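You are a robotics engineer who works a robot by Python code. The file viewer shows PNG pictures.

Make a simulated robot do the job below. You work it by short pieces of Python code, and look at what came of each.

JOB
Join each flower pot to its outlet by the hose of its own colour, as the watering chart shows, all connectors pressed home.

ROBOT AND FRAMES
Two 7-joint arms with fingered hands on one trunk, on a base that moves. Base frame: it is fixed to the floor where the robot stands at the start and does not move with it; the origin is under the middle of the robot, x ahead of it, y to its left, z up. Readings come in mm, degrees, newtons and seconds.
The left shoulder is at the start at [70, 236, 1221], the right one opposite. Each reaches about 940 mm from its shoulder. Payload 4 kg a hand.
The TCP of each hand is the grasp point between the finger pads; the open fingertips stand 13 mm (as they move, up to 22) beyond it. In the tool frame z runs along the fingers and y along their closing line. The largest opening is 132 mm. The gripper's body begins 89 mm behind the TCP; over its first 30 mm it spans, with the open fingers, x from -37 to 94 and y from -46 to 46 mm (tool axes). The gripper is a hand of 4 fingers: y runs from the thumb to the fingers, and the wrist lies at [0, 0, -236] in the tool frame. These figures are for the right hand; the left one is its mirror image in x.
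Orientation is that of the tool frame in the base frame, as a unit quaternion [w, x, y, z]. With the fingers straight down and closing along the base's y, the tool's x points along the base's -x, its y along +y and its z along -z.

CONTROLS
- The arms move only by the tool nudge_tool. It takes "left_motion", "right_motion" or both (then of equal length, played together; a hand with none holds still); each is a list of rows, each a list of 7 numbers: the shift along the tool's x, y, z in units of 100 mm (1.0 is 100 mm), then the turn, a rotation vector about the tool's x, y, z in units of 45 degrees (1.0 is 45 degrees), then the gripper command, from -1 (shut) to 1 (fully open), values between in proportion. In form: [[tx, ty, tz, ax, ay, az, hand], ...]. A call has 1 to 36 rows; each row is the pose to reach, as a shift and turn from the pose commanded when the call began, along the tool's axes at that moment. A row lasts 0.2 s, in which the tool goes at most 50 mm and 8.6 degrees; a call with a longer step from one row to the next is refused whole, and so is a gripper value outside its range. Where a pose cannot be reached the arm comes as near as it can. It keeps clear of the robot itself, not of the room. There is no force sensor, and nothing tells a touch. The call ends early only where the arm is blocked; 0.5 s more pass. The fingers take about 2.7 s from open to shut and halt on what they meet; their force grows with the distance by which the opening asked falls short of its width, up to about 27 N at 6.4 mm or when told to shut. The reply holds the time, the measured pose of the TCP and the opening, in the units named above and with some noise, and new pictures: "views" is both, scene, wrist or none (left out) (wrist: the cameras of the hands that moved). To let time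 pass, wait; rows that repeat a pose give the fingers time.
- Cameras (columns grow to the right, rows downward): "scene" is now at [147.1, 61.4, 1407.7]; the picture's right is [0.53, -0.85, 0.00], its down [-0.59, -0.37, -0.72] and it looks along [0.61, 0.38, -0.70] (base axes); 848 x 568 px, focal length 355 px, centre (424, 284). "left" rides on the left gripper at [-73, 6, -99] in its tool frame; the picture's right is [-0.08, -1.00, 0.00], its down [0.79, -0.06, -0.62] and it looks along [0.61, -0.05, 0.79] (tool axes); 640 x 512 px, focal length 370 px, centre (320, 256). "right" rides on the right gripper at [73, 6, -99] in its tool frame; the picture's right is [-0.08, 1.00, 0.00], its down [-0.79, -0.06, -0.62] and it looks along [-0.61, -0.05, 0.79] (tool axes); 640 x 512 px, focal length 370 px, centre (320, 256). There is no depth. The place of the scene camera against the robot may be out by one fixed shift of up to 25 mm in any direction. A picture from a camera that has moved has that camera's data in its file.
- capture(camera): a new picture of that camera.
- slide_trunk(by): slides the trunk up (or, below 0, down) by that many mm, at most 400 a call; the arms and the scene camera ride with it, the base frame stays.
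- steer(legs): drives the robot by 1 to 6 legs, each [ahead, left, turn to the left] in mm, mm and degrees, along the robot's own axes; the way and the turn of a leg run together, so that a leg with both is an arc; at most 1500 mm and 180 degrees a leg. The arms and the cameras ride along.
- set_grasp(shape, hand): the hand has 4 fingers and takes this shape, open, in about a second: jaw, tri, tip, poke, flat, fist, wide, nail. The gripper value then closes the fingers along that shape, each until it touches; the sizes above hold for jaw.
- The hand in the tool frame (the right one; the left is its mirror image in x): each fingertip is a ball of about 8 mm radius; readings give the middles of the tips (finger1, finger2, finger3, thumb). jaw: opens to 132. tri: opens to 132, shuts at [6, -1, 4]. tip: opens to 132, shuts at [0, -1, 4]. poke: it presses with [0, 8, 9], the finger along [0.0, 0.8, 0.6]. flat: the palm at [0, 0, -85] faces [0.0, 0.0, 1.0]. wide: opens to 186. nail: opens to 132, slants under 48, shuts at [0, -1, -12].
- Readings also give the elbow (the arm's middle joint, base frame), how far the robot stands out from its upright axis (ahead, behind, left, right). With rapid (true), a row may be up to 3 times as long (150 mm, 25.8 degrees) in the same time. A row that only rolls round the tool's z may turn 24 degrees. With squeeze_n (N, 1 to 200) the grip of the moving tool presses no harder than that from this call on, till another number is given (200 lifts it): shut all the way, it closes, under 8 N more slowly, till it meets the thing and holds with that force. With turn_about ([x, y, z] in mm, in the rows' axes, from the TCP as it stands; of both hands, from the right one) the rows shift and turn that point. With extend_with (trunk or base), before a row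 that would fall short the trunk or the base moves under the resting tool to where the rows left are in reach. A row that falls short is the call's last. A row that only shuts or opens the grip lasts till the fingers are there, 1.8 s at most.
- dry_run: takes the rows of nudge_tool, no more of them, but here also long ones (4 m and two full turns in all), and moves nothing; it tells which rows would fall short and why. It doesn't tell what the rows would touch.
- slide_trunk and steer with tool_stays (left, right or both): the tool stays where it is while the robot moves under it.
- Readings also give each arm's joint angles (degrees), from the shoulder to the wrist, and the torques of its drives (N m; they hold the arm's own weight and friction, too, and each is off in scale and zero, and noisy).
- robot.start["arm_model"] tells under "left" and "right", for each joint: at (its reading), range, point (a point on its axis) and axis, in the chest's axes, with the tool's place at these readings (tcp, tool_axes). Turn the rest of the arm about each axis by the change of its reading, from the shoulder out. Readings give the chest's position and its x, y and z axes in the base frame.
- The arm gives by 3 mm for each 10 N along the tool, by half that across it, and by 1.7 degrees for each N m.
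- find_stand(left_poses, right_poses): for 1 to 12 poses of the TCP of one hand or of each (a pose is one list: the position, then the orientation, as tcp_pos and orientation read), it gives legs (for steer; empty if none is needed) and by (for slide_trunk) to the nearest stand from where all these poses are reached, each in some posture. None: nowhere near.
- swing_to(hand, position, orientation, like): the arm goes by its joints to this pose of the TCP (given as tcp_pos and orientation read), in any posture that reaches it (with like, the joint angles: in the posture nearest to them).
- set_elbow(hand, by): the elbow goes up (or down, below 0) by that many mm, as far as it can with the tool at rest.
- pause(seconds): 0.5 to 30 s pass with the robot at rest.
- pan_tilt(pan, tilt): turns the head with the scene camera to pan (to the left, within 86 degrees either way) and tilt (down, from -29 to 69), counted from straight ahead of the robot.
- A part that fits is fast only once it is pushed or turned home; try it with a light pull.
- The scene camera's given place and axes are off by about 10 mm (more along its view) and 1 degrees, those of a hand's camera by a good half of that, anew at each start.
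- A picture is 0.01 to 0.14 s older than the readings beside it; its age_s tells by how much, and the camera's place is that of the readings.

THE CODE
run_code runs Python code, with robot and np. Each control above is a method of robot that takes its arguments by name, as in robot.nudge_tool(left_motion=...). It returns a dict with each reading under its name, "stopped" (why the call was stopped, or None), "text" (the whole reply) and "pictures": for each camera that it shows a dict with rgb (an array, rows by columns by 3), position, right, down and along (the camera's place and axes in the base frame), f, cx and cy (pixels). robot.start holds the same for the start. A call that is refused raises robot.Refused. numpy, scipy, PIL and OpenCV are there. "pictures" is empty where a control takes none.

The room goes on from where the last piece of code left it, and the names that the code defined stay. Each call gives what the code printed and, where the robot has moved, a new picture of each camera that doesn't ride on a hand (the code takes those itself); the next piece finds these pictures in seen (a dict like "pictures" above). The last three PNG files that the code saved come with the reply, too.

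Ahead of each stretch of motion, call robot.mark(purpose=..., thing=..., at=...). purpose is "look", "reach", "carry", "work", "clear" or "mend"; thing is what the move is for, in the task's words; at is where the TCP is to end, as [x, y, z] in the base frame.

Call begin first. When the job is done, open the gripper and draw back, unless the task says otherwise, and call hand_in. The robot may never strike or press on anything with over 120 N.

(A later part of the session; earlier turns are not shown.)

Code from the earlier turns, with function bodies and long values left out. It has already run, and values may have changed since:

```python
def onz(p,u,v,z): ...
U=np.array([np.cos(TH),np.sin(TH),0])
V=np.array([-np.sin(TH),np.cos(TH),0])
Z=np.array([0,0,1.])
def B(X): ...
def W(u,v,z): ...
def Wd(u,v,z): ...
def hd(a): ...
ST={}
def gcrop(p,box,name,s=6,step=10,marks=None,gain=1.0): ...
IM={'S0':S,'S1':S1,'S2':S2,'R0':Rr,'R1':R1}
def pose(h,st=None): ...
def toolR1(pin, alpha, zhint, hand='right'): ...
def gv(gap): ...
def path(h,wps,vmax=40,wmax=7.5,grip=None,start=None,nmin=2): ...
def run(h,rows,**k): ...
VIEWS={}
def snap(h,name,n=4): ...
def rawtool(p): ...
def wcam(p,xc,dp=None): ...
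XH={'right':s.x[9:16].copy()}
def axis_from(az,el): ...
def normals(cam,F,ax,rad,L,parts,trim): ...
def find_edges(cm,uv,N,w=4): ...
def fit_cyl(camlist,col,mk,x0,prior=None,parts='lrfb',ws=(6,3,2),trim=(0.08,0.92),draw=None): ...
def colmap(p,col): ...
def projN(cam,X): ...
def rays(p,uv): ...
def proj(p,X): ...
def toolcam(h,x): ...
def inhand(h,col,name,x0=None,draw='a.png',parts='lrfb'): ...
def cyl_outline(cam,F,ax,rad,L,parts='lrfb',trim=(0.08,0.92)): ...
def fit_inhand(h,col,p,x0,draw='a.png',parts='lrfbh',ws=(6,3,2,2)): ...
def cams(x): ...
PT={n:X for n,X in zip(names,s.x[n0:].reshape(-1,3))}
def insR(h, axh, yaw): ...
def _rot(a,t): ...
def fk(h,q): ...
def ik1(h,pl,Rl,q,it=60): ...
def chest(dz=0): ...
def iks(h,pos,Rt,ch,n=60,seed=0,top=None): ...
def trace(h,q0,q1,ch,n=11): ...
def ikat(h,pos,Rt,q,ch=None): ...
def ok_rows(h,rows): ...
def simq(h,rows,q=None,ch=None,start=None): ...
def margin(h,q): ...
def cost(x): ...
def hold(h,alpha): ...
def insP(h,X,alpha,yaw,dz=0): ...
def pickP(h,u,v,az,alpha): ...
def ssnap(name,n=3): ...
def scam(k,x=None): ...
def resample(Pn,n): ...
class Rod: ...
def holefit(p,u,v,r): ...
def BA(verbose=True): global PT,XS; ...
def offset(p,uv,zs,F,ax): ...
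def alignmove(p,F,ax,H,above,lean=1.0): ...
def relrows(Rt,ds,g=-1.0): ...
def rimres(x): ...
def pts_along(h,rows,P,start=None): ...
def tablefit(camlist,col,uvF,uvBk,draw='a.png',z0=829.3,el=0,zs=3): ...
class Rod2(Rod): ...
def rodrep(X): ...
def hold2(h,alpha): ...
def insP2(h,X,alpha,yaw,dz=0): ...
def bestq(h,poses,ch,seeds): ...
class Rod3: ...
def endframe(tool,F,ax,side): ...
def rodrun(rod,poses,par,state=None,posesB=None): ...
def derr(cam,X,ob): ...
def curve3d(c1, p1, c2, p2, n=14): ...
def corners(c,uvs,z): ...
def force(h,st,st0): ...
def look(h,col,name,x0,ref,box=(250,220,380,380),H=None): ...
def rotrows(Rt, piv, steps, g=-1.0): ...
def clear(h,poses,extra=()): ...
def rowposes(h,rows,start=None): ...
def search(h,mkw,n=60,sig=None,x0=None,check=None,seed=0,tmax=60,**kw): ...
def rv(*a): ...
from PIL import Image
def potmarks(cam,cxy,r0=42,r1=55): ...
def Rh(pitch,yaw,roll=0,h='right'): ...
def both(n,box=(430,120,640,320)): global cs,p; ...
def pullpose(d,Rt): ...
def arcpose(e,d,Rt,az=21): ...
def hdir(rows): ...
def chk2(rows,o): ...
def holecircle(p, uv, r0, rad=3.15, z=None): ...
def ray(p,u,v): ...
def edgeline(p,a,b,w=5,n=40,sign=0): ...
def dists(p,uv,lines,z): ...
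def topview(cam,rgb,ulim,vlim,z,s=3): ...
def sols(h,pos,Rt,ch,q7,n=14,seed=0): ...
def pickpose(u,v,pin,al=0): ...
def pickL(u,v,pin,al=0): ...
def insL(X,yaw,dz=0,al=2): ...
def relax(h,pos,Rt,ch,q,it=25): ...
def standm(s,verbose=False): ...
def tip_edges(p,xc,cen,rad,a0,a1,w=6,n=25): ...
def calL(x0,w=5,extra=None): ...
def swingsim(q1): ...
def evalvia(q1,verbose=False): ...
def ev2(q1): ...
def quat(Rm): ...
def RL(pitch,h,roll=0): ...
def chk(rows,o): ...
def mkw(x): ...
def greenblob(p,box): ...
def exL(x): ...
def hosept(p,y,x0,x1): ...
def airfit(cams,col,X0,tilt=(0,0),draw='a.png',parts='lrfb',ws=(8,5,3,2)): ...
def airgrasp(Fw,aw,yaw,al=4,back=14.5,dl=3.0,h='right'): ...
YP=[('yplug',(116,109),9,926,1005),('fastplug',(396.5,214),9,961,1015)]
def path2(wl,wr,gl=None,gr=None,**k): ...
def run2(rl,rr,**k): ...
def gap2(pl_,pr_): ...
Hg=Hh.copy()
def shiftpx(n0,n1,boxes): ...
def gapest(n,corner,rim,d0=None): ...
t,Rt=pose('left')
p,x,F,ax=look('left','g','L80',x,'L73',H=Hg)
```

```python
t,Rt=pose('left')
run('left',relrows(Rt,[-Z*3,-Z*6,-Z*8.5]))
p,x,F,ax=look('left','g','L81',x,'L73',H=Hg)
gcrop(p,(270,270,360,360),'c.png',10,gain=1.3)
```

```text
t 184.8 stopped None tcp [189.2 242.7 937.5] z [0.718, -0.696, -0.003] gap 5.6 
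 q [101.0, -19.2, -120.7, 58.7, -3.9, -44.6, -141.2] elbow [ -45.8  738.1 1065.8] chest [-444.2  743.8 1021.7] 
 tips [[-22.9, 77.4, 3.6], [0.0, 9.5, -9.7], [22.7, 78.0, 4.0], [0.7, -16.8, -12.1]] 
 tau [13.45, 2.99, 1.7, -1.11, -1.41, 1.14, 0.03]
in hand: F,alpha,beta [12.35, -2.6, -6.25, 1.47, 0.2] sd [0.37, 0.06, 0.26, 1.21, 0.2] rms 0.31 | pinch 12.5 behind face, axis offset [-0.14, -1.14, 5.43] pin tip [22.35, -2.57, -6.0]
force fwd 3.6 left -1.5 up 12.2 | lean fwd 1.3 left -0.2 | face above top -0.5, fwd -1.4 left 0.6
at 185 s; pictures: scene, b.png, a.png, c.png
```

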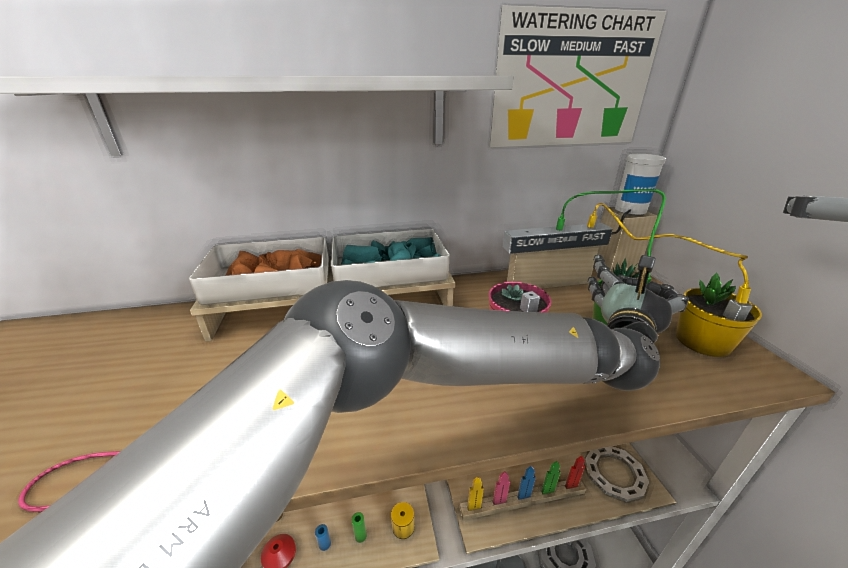

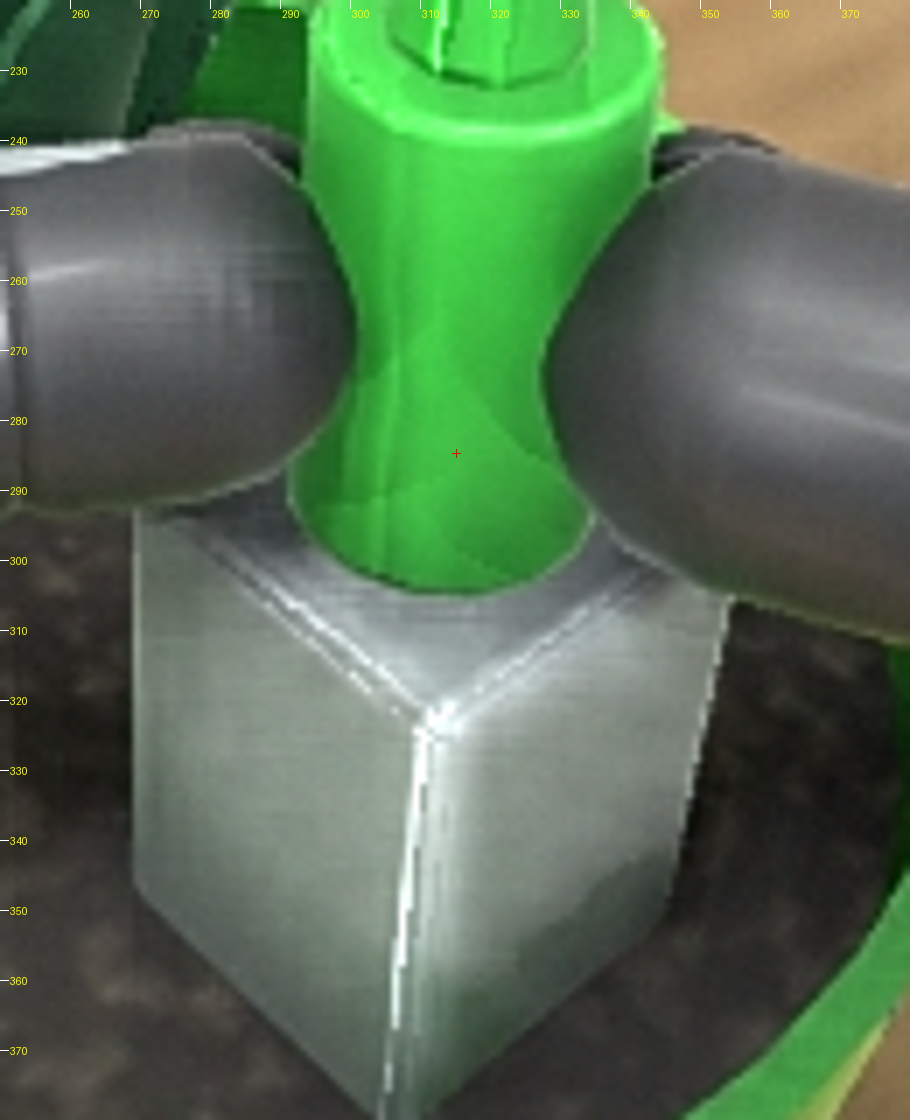

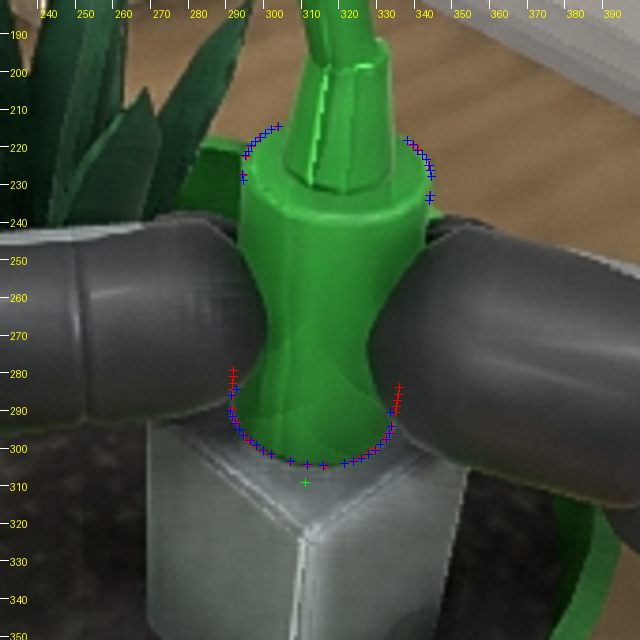

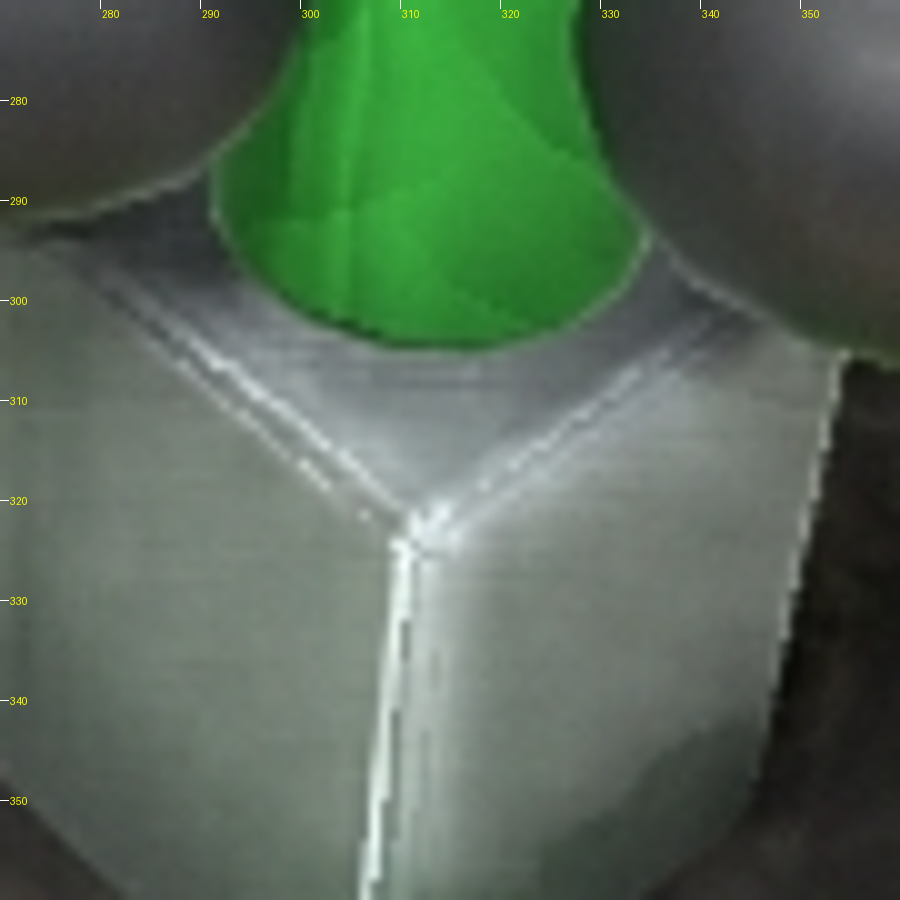

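```python
t,Rt=pose('left')
run('left',relrows(Rt,[-Z*1,-Z*3,-Z*5]),squeeze_n=24)
p,x,F,ax=look('left','g','L82',x,'L73',H=Hg)
gcrop(p,(270,270,360,360),'c.png',10,gain=1.3)
shiftpx('L81','L82',[(295,313,330,340),(296,294,330,310)])
```

```text
t 185.7 stopped None tcp [187.5 242.5 938. ] z [0.718, -0.696, 0.003] gap 5.2 
 q [99.2, -18.9, -120.0, 58.0, -2.0, -44.9, -144.1] elbow [ -44.3  742.2 1063.6] chest [-446.2  744.8 1027.7] 
 tips [[-22.9, 77.4, 3.6], [0.2, 9.6, -10.6], [22.7, 78.0, 4.0], [0.3, -14.8, -12.7]] 
 tau [8.3, 3.27, -0.73, 0.9, -3.02, 1.96, -0.05]
in hand: F,alpha,beta [11.46, -2.55, -6.36, 1.53, 0.41] sd [0.43, 0.07, 0.3, 1.42, 0.25] rms 0.32 | pinch 11.6 behind face, axis offset [-0.13, -1.13, 5.33] pin tip [21.45, -2.48, -6.09]
force fwd 4.3 left -2.0 up 19.7 | lean fwd 1.7 left -0.1 | face above top -0.1, fwd -1.7 left -0.9
(295, 313, 330, 340) 0.979 [-0.1599999964237213, -1.690000057220459]
(296, 294, 330, 310) 0.963 [-0.25, -1.690000057220459]
at 186 s; pictures: scene, b.png, a.png, c.png
```

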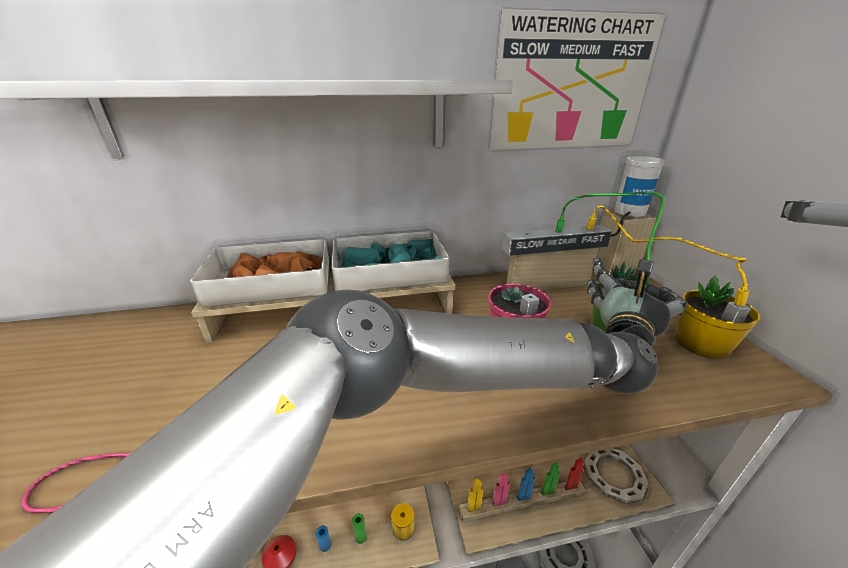

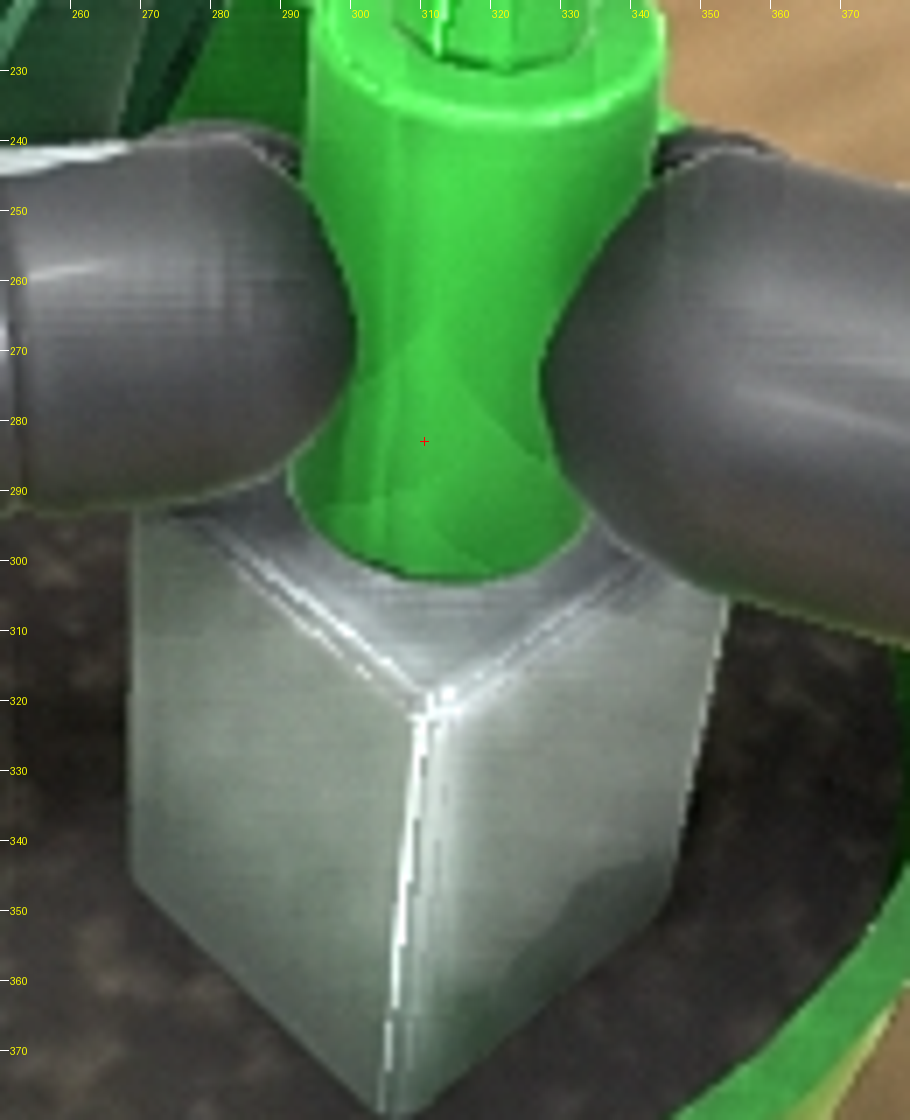

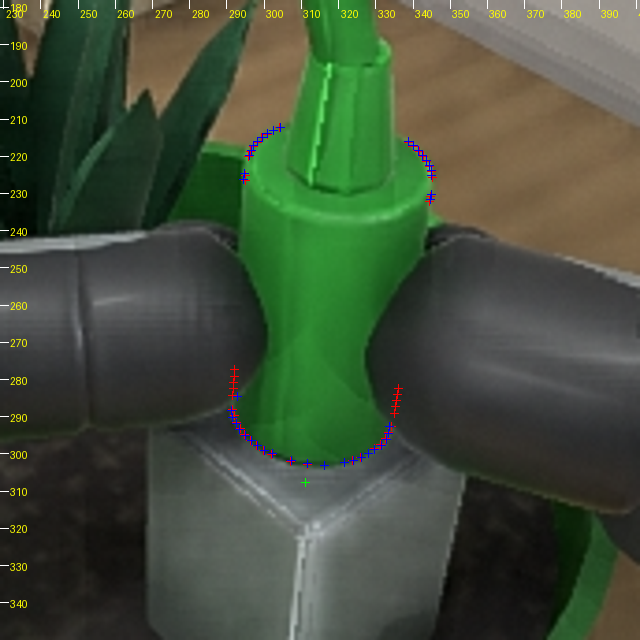

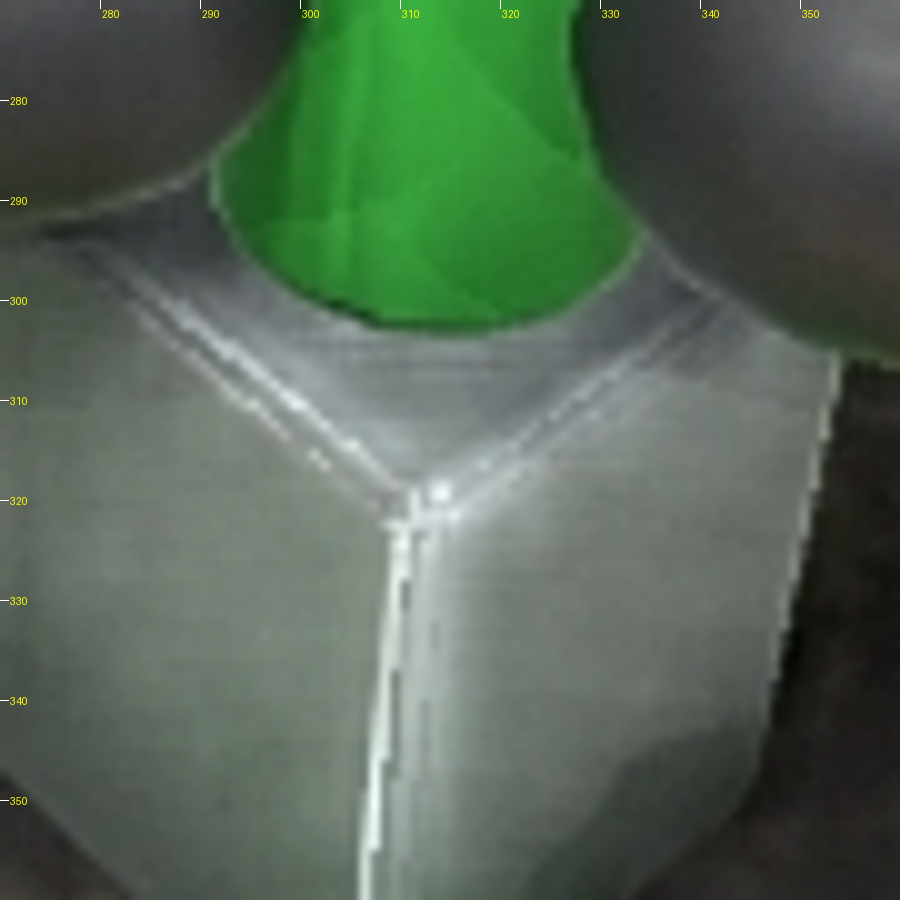

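```python
t,Rt=pose('left')
run('left',relrows(Rt,[Z*4,Z*8.5,Z*11.5,Z*13]),squeeze_n=17)
p,x,F,ax=look('left','g','L83',x,'L73',H=Hg)
gcrop(p,(270,270,360,360),'c.png',10,gain=1.3)
shiftpx('L81','L83',[(295,313,330,340),(296,294,330,310)])
```

```text
t 186.8 stopped None tcp [187.4 242.1 938.3] z [0.716, -0.698, -0.012] gap 5.4 
 q [99.9, -18.5, -119.2, 59.0, -3.4, -44.6, -143.9] elbow [ -43.5  740.5 1065.4] chest [-441.5  741.8 1026.8] 
 tips [[-22.9, 77.4, 3.6], [0.1, 10.5, -10.2], [22.7, 78.0, 4.0], [0.3, -14.8, -12.7]] 
 tau [22.82, 3.75, 5.8, -3.73, 1.31, -0.28, -0.01]
in hand: F,alpha,beta [11.99, -2.38, -6.12, 1.54, 0.27] sd [0.44, 0.06, 0.31, 1.42, 0.25] rms 0.35 | pinch 12.1 behind face, axis offset [-0.15, -0.93, 5.56] pin tip [21.98, -2.33, -5.85]
force fwd 4.0 left 0.4 up -0.4 | lean fwd 0.8 left 0.1 | face above top 0.1, fwd -1.5 left -0.3
(295, 313, 330, 340) 0.945 [-0.5199999809265137, -0.9200000166893005]
(296, 294, 330, 310) 0.959 [-1.2599999904632568, -1.159999966621399]
at 187 s; pictures: scene, b.png, a.png, c.png
```

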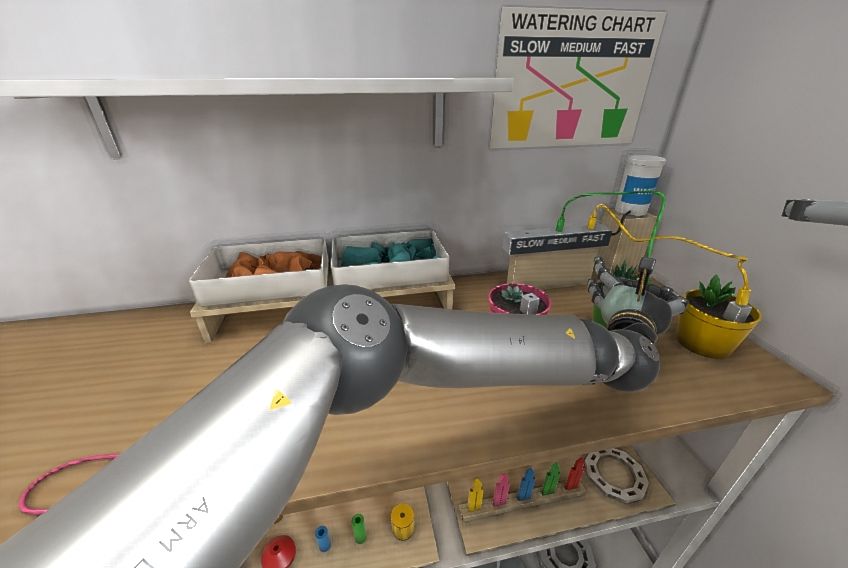

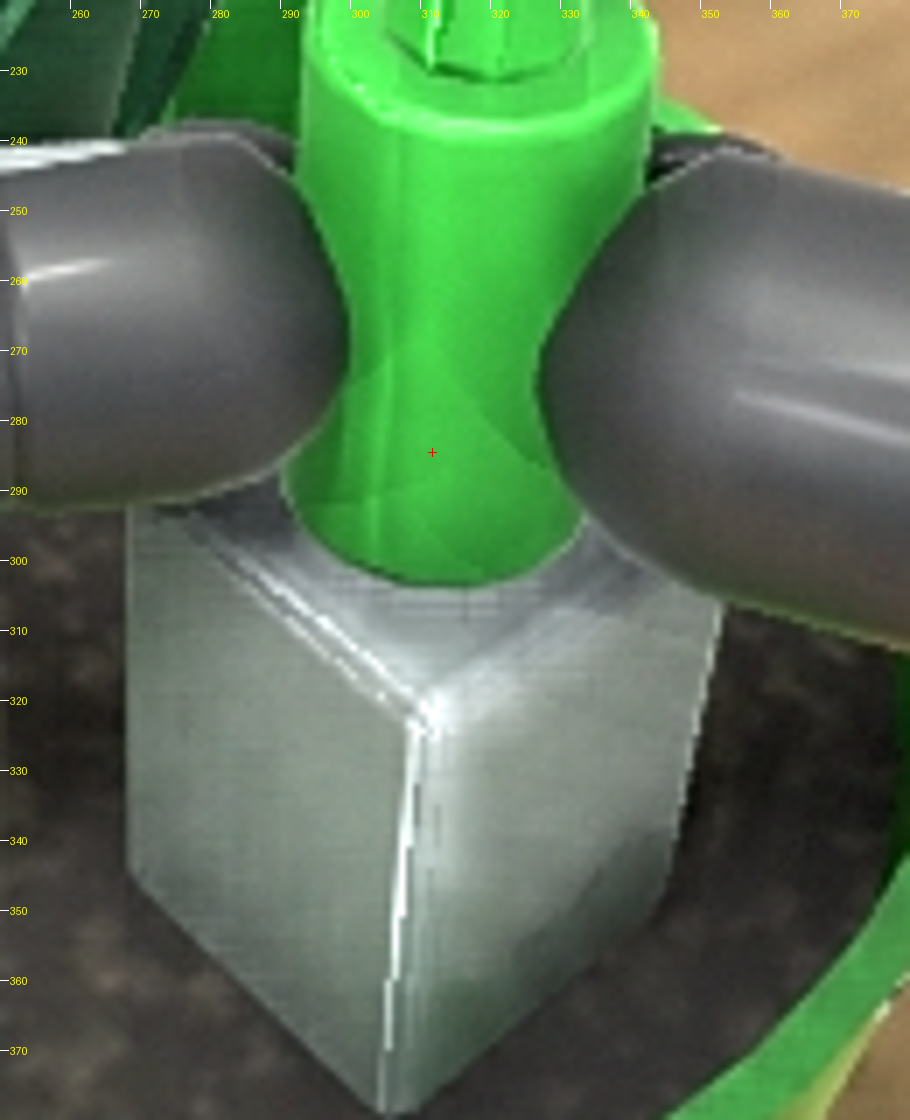

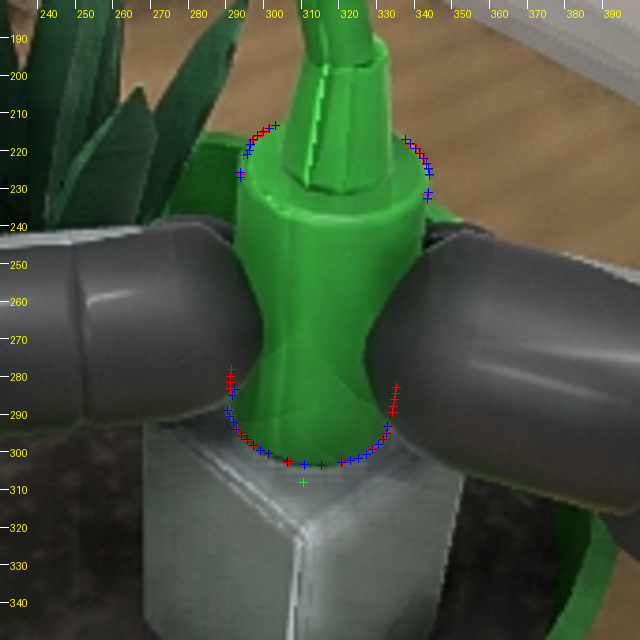

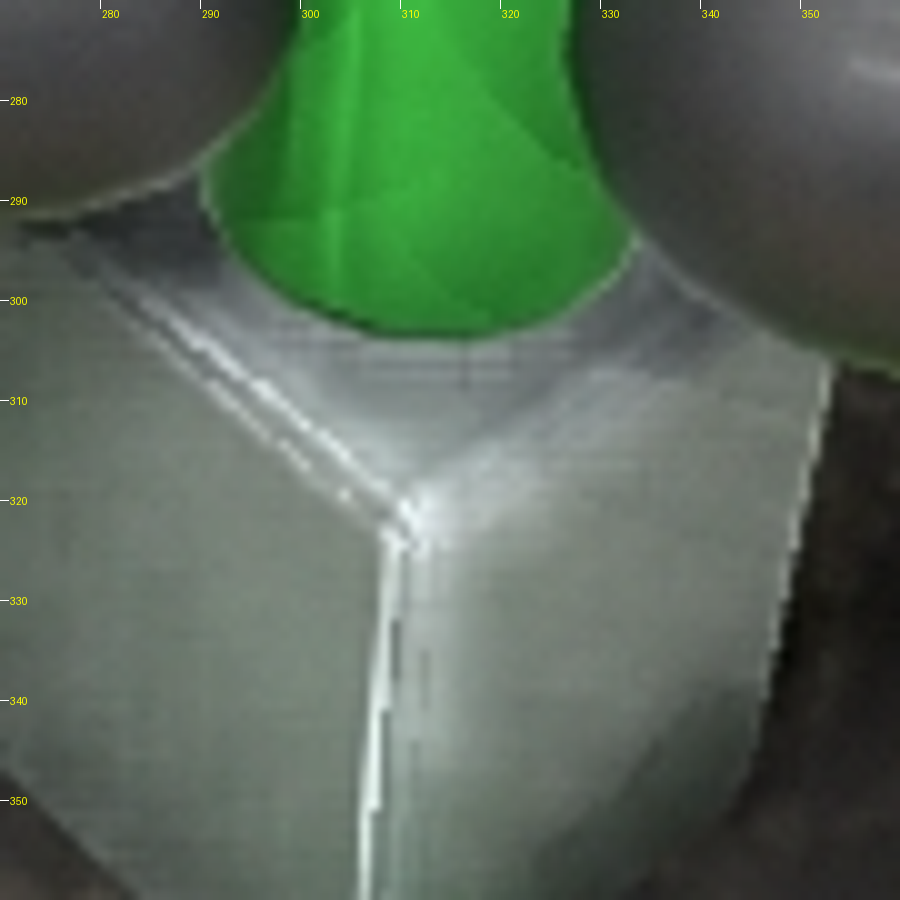

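```python
t,Rt=pose('left')
run('left',relrows(Rt,[Z*2.3]))
p,x,F,ax=look('left','g','L84',x,'L73',H=Hg)
gcrop(p,(270,270,360,360),'c.png',10,gain=1.3)
shiftpx('L83','L84',[(295,313,330,340),(296,294,330,310)])
```

```text
t 187.3 stopped None tcp [188.9 241.6 937.1] z [0.717, -0.697, -0.013] gap 5.5 
 q [99.9, -18.5, -119.2, 59.0, -3.5, -44.4, -143.9] elbow [ -43.1  743.4 1068.6] chest [-441.5  741.7 1026.9] 
 tips [[-22.9, 77.4, 3.6], [0.1, 10.5, -10.2], [22.7, 78.0, 4.0], [0.3, -14.8, -12.7]] 
 tau [24.98, 4.28, 7.2, -5.67, 1.81, -0.63, 0.0]
in hand: F,alpha,beta [12.28, -2.27, -6.18, 1.33, 0.25] sd [0.46, 0.06, 0.32, 1.49, 0.24] rms 0.39 | pinch 12.4 behind face, axis offset [-0.12, -0.82, 5.53] pin tip [22.28, -2.22, -5.95]
force fwd -0.9 left 0.6 up -3.1 | lean fwd 0.5 left 0.1 | face above top -0.6, fwd -0.6 left 0.1
(295, 313, 330, 340) 0.885 [-0.09000000357627869, 0.6000000238418579]
(296, 294, 330, 310) 0.985 [0.14000000059604645, 0.8100000023841858]
at 187 s; pictures: scene, b.png, a.png, c.png
```

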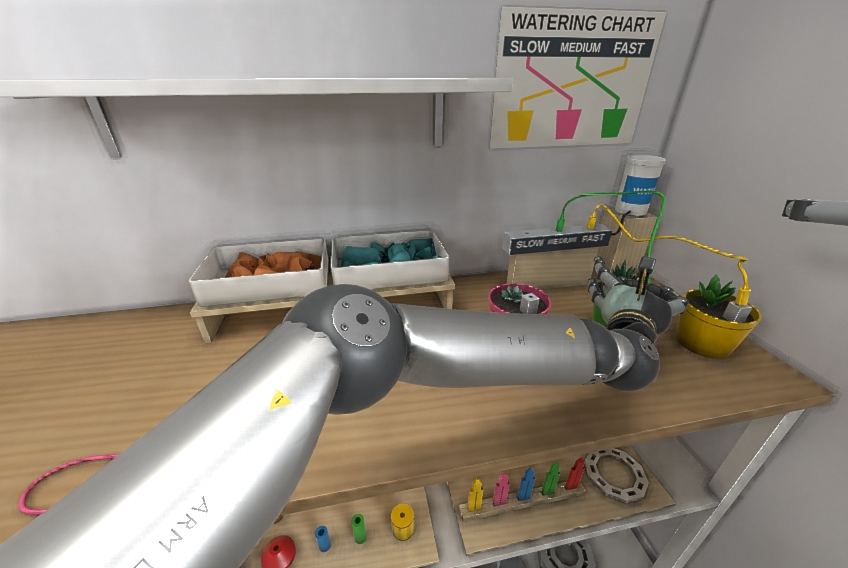

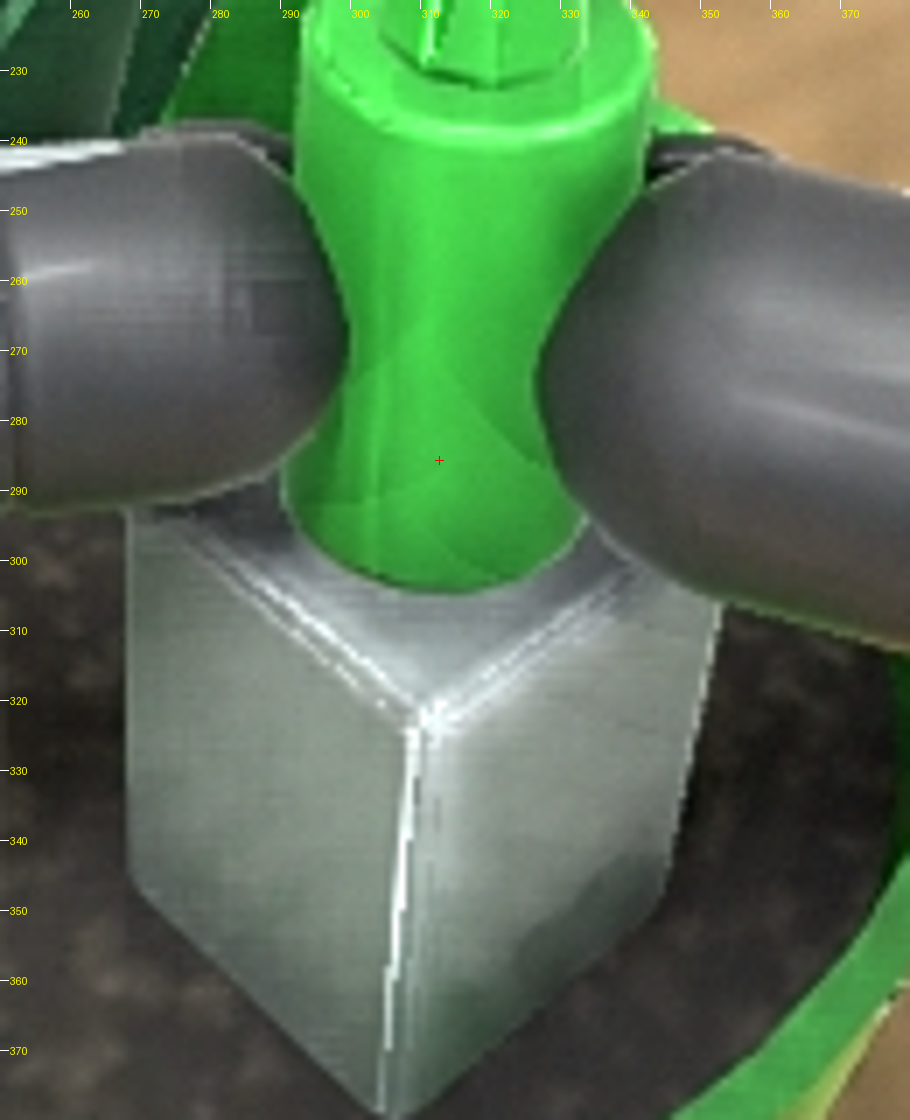

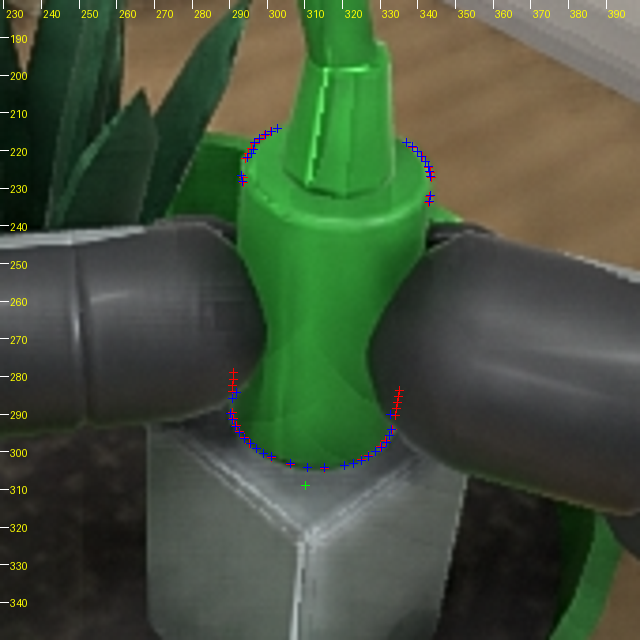

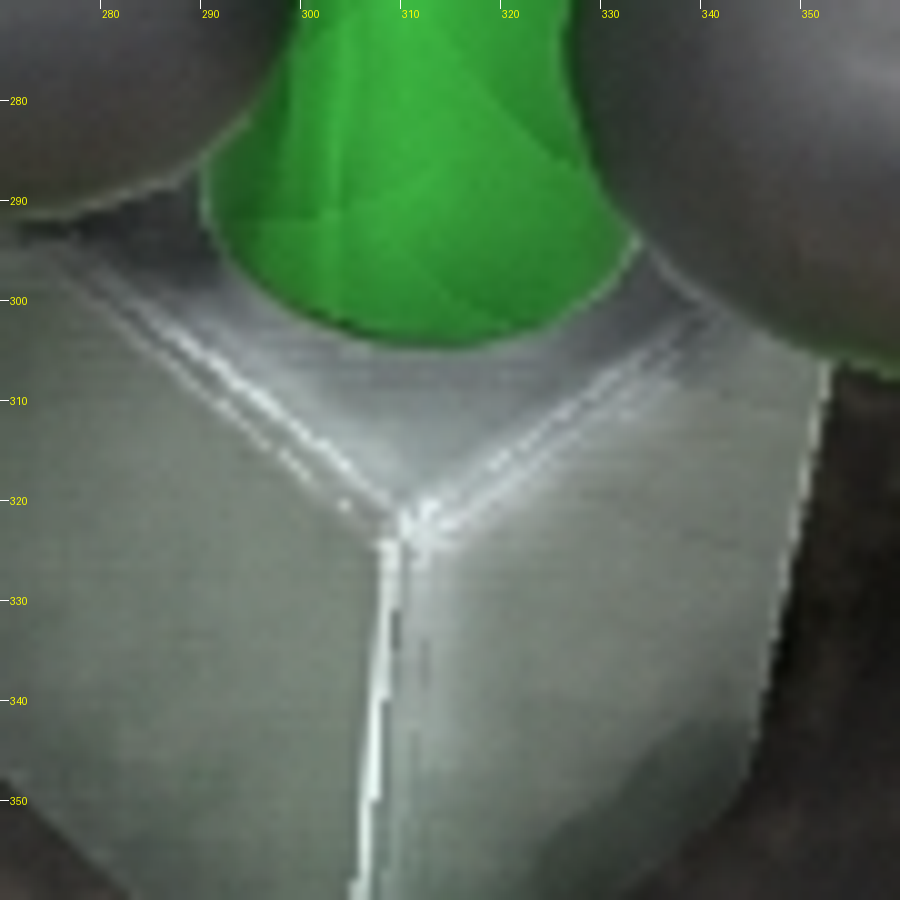

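```python
gcrop(IM['S72'],(0,400,260,540),'a.png',4,step=20)
print(PT.keys()); print({k:B(v) for k,v in PT.items()})
```

```text
dict_keys(['slow', 'med', 'fast', 'psock', 'gsock', 'ysock', 'y1', 'y2', 'p1', 'p2', 'g1', 'g2', 'cornerR', 'fast_meas'])
{'slow': array([393.8, 364.7, 961.2]), 'med': array([393.8, 290. , 961.3]), 'fast': array([394.2, 215.4, 961.2]), 'psock': array([203.9, 441. , 925.9]), 'gsock': array([182.9, 244.9, 926. ]), 'ysock': array([116. , 109.3, 925.5]), 'y1': array([103.4, 610.3, 828.7]), 'y2': array([142.8, 603. , 829.6]), 'p1': array([ 53.4, 940.1, 827.7]), 'p2': array([ 93.6, 944.8, 827.6]), 'g1': array([160.7, 938.5, 828.2]), 'g2': array([193.7, 961.1, 827.8]), 'cornerR': array([  1.6,  12.6, 820.3]), 'fast_meas': array([396.7, 215.8, 961.2])}
at 187 s; pictures: a.png
```

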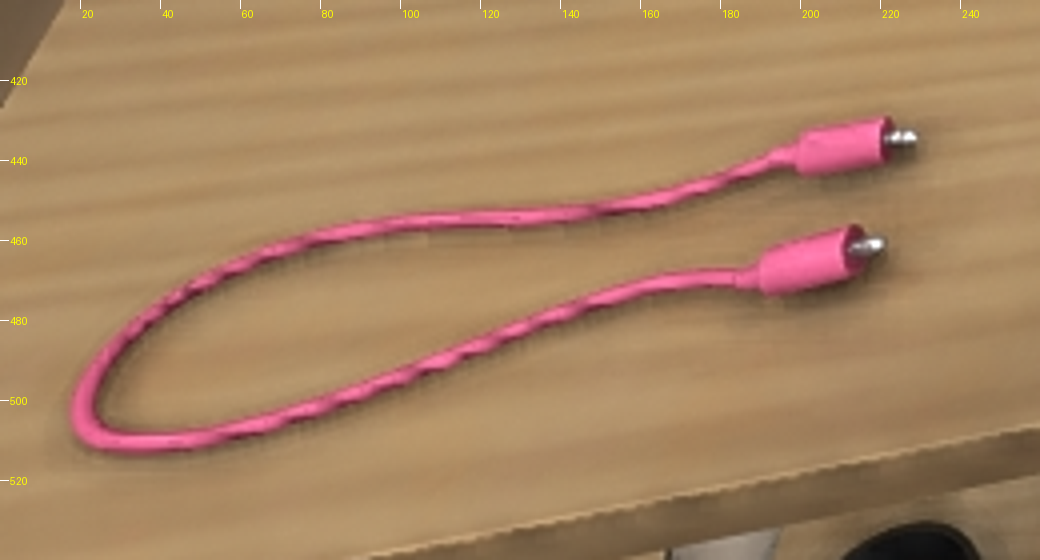

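```python
for k,v in VIEWS.items():
    if v.get('hand')=='left' and 'tool' in v:
        c=wcam(v,XH['left']); a=proj(c,PT['p2']); b=proj(c,PT['p1']); d=(PT['p2']-c['position'])@c['along']
        if d>0 and 0<a[0]<640 and 0<a[1]<512: print(k,np.round(a),np.round(b),round(d),B(v['tool'][0]),v['st']['left_finger_gap'],v['st']['left_joint angles'],B(v['st']['chest position']))
cs=scam('S72')
for nm,uv in [('p2 face',(221,435)),('p2 back',(199.5,439)),('p1 face',(213,462)),('p1 back',(190,469))]: print(nm,B(onz(cs,*uv,826.8)))
topview(cs,IM['S72']['rgb'],(-20,200),(880,1180),826.8,3).save('a.png')
```

```text
p2 face [ 97.6 930.6 826.8]
p2 back [ 96.5 957.4 826.8]
p1 face [ 57.1 928.8 826.8]
p1 back [ 52.5 954.2 826.8]
at 187 s; pictures: a.png
```

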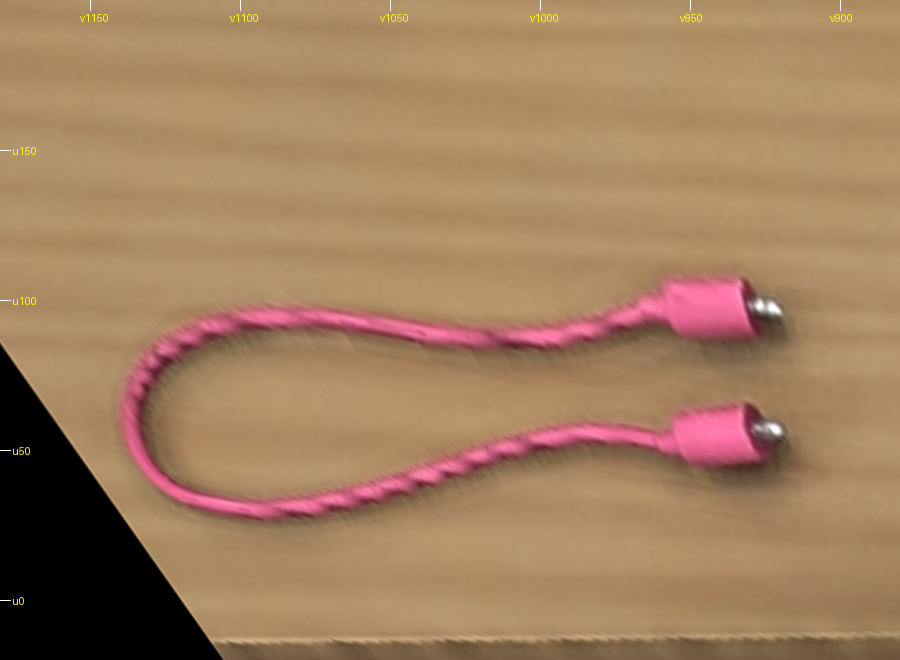

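```python
print([(k,v.get('hand'),'tool' in v) for k,v in VIEWS.items() if v.get('hand')=='left'][:30])
pin=-90; Rp=toolR1(hd(pin+9),0,-Z,'left'); print(np.round([[Rp[:,i]@U,Rp[:,i]@V,Rp[2,i]] for i in range(3)],2))
tgt=W(96.5,944.5,826.6)
Ph=tgt-Rp[:,1]*38; Ph[2]=885; print(B(Ph))
t,Rt=pose('left'); f=Rt[:,2]*[1,1,0]; f/=np.linalg.norm(f)
def mkw(x): return [(t-f*40+Z*22,Rt),(W(x[0],x[1],x[2]),RL(x[3],x[4])),(W(x[5],x[6],x[7]),RL(x[8],x[9])),(Ph+Z*45+Wd(0,-25,0),RL(85,90)),(Ph,Rp)]
x0=np.array([120,430,1040,25,-25,120,700,1040,58,25.])
def chk(rows,o):
    c=clear('left',rowposes('left',rows)[3:],YP); return sum(max(0,22-v[0]) for v in c.values())*1.0
rows=path('left',mkw(x0)); o=simq('left',rows); print(len(rows),[round(margin('left',a[0])) for a in o],o[-1][0].round(),clear('left',rowposes('left',rows),YP))
xs=search('left',mkw,n=120,sig=np.array([30,50,30,10,15,40,60,40,10,20.]),x0=x0,check=chk,tmax=50)
```

```text
[('L20', 'left', False), ('L36', 'left', False), ('L53', 'left', False), ('L54', 'left', True), ('L55', 'left', True), ('L56', 'left', True), ('L57', 'left', True), ('L58', 'left', True), ('L59', 'left', True), ('L70', 'left', True), ('L72', 'left', True), ('L73', 'left', True), ('L74', 'left', True), ('L75', 'left', True), ('L76', 'left', True), ('L77', 'left', True), ('L78', 'left', True), ('L79', 'left', True), ('L80', 'left', True), ('L81', 'left', True), ('L82', 'left', True), ('L83', 'left', True), ('L84', 'left', True)]
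[[ 0.2 -1.   0. ]
 [-1.  -0.2 -0. ]
 [ 0.   0.  -1. ]]
[134.  950.4 885. ]
27 [7, 11, 16, 19, 18, 0, 0, 0, 0, 0, 0, 0, 0, 0, 0, 0, 0, 0, 0, 0, 0, 0, 0, 0, 0, 0, 0] [  13.   -4.   19.  126.  -10. -115. -164.] {'gpot': (10, 8), 'gpot sock': (14, 3), 'gpot plant': (19, 7)}
33.2 [100.0, 413.0, 992.0, 29.0, -59.0, 137.0, 688.0, 977.0, 52.0, -8.0] 30 True  min margin 6 [ 144.   46. -139.  103.  -77.   33.  -22.]
at 187 s; pictures: scene
```

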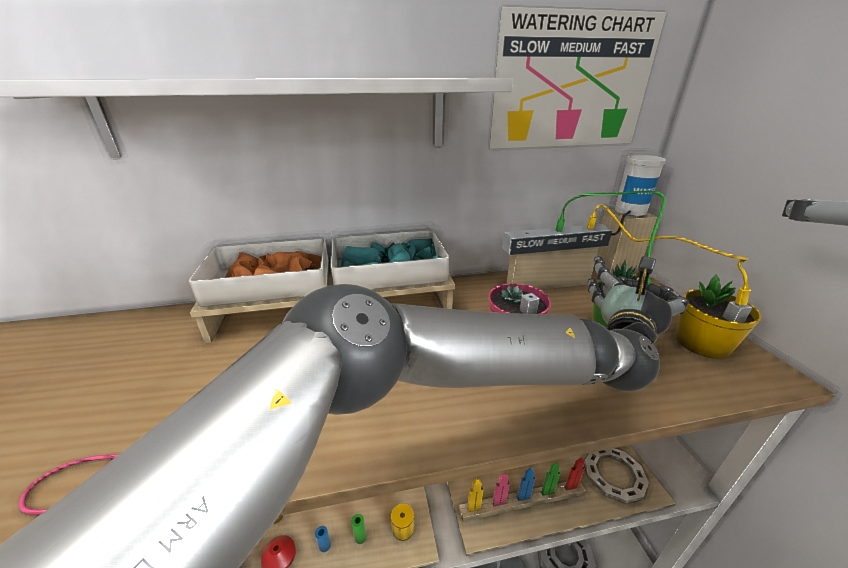

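```python
for x_ in [xs,np.array([100,413,992,29,-46,137,688,977,52,-8.]),np.array([105,413,995,25,-46,130,688,977,50,-15.]),np.array([105,413,995,28,-50,130,688,977,52,-10.]),np.array([105,413,995,35,-46,130,688,977,55,-10.])]:
    rows=path('left',mkw(x_)); o=simq('left',rows); print(x_.round(),len(rows),ok_rows('left',rows)[0],[round(margin('left',a[0])) for a in o],o[-1][0].round(),clear('left',rowposes('left',rows),YP))
```

```text
[100. 413. 992.  29. -59. 137. 688. 977.  52.  -8.] 30 True [7, 11, 19, 26, 31, 33, 31, 22, 16, 12, 10, 10, 10, 10, 12, 13, 14, 15, 15, 14, 13, 12, 11, 10, 9, 7, 6, 6, 7, 7] [ 144.   46. -139.  103.  -77.   33.  -22.] {'gpot': (10, 8), 'gpot sock': (15, 3), 'gpot plant': (19, 0)}
[100. 413. 992.  29. -46. 137. 688. 977.  52.  -8.] 30 True [7, 11, 18, 23, 26, 17, 9, 6, 5, 7, 8, 9, 10, 11, 13, 14, 15, 15, 15, 14, 13, 12, 11, 10, 9, 7, 6, 6, 7, 7] [ 144.   46. -139.  103.  -77.   33.  -22.] {'gpot': (10, 8), 'gpot sock': (14, 3), 'gpot plant': (19, 0)}
[105. 413. 995.  25. -46. 130. 688. 977.  50. -15.] 31 True [7, 11, 18, 24, 28, 22, 12, 8, 6, 7, 8, 9, 10, 11, 12, 13, 14, 15, 15, 15, 14, 13, 12, 11, 10, 9, 7, 6, 6, 7, 7] [ 144.   46. -139.  103.  -77.   33.  -22.] {'gpot': (10, 8), 'gpot sock': (14, 3), 'gpot plant': (19, 0)}
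[105. 413. 995.  28. -50. 130. 688. 977.  52. -10.] 30 True [7, 11, 19, 25, 29, 25, 16, 10, 8, 8, 8, 9, 10, 11, 12, 14, 15, 15, 15, 14, 13, 12, 11, 10, 9, 7, 6, 6, 7, 7] [ 144.   46. -139.  103.  -77.   33.  -22.] {'gpot': (10, 8), 'gpot sock': (14, 3), 'gpot plant': (19, 0)}
[105. 413. 995.  35. -46. 130. 688. 977.  55. -10.] 30 True [7, 11, 18, 22, 24, 16, 9, 6, 6, 7, 8, 9, 10, 11, 12, 14, 14, 15, 15, 14, 13, 12, 11, 10, 9, 7, 6, 6, 7, 7] [ 144.   46. -139.  103.  -77.   33.  -22.] {'gpot': (10, 8), 'gpot sock': (14, 3), 'gpot plant': (20, 0)}
at 187 s; pictures: scene
```

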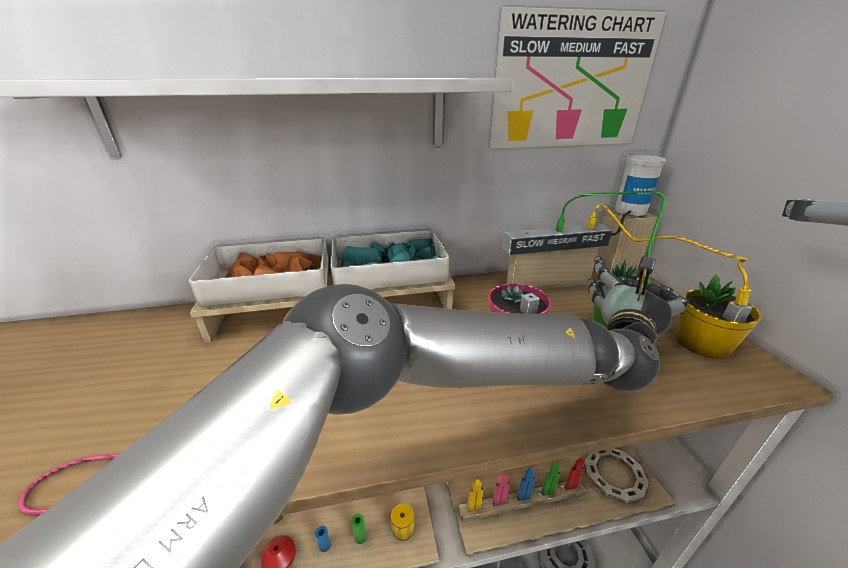

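```python
t,Rt=pose('left'); f=Rt[:,2]*[1,1,0]; f/=np.linalg.norm(f)
robot.mark(purpose='clear',thing='green hose connector in the green pot socket',at=[float(v) for v in t-Z*1])
run('left',relrows(Rt,[-Z*2.3])+relrows(Rt,[-Z*2.3],gv(34)))
p=snap('left','L85',1); p['tool']=rawtool(p); Image.fromarray(p['rgb']).save('b.png')
t,Rt=pose('left')
rows=path('left',mkw(np.array([105,413,995,28,-50,130,688,977,52,-10.])),grip=gv(100)); ok=ok_rows('left',rows); print(len(rows),ok)
if ok[0] and ST['left_finger_gap']>28:
    robot.mark(purpose='reach',thing='pink hose connector',at=[float(v) for v in Ph])
    run('left',rows)
    p=snap('left','L86',2); p['tool']=rawtool(p); Image.fromarray(p['rgb']).save('a.png')
```

```text
t 189.2 stopped None tcp [189.6 242.  937.5] z [0.716, -0.698, -0.012] gap 34.4 
 q [99.9, -18.5, -119.4, 59.0, -3.2, -44.5, -143.9] elbow [ -42.8  740.5 1065.9] chest [-441.3  741.6 1026.9] 
 tips [[-23.6, 101.7, -11.9], [-0.5, 25.5, -11.2], [23.0, 102.0, -11.9], [0.4, -27.1, -12.2]] 
 tau [22.92, 3.01, 6.37, -3.7, 1.29, -0.31, -0.03]
30 (True, 'every row is in reach')
t 196.4 stopped None tcp [132.3 952.3 885.4] z [0.002, 0.001, -1.0] gap 98.0 
 q [145.4, 45.5, -139.6, 103.4, -77.1, 33.1, -20.9] elbow [ -97.7 1142.7 1222.9] chest [-443.4  743.2 1023.8] 
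 tips [[-23.6, 101.7, -11.9], [0.3, 57.5, 5.6], [23.0, 102.0, -11.9], [0.2, -58.8, 4.3]] 
 tau [15.96, -6.74, 6.34, -3.97, -0.19, 0.29, 0.04]
at 196 s; pictures: scene, b.png, a.png
```

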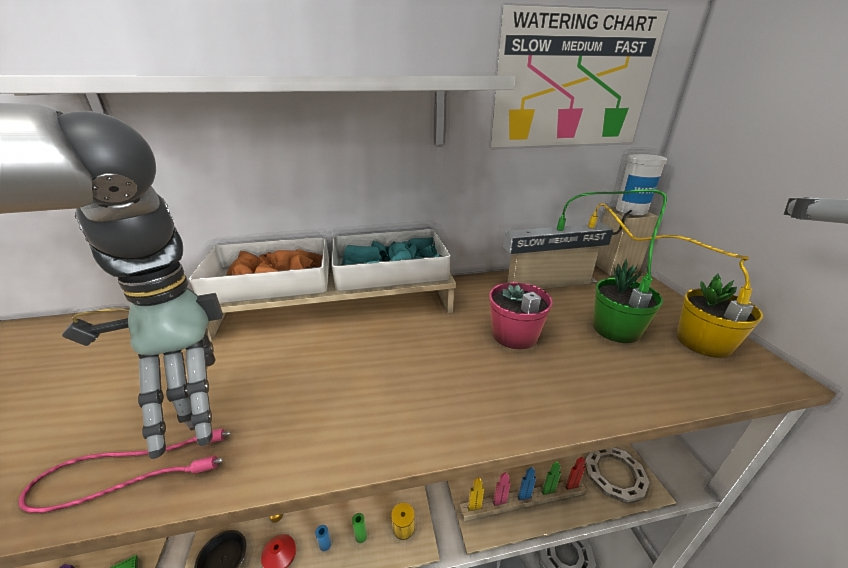

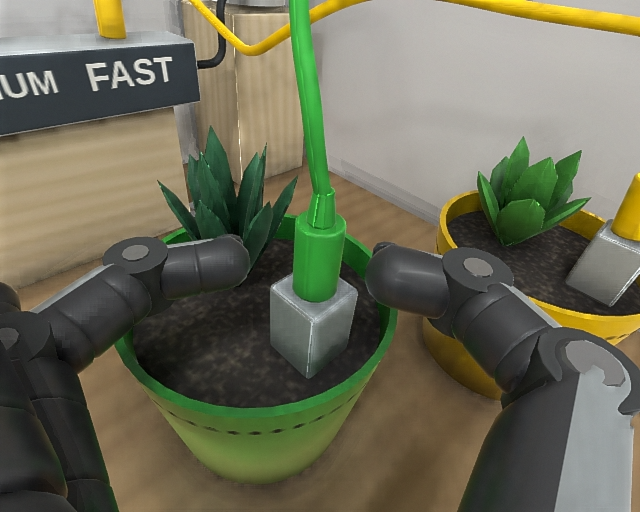

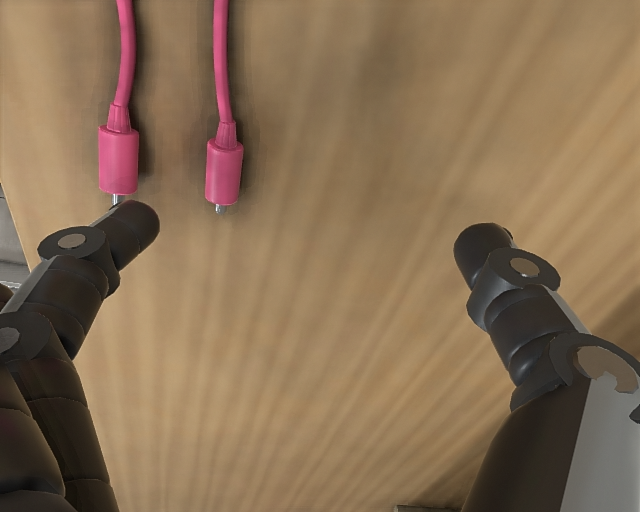

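```python
c=wcam(p,XH['left']); c['rgb']=p['rgb']
x2=tablefit([c],'p',(222,200),(225,148),z0=826.6,zs=1,draw='a.png')
x1=tablefit([c],'p',(118,187),(118,132),z0=826.6,zs=3,draw='b.png')
x2f=tablefit([c],'p',(222,200),(225,148),z0=826.6,zs=30,draw=None)
print(B(p['tool'][0]),B(pose('left')[0]))
```

```text
plug face [94.6, 932.79, 831.21, -90.7, -6.4] sd [0.09, 0.36, 0.44, 0.34, 1.53] rms 0.32
plug face [51.04, 928.13, 834.58, -92.85, 6.69] sd [0.21, 0.24, 0.47, 0.83, 1.98] rms 0.28
plug face [94.63, 932.93, 831.39, -90.74, -6.77] sd [0.09, 0.37, 0.44, 0.34, 1.51] rms 0.19
[131.3 953.3 885.4] [132.3 952.3 885.4]
at 196 s; pictures: a.png, b.png
```

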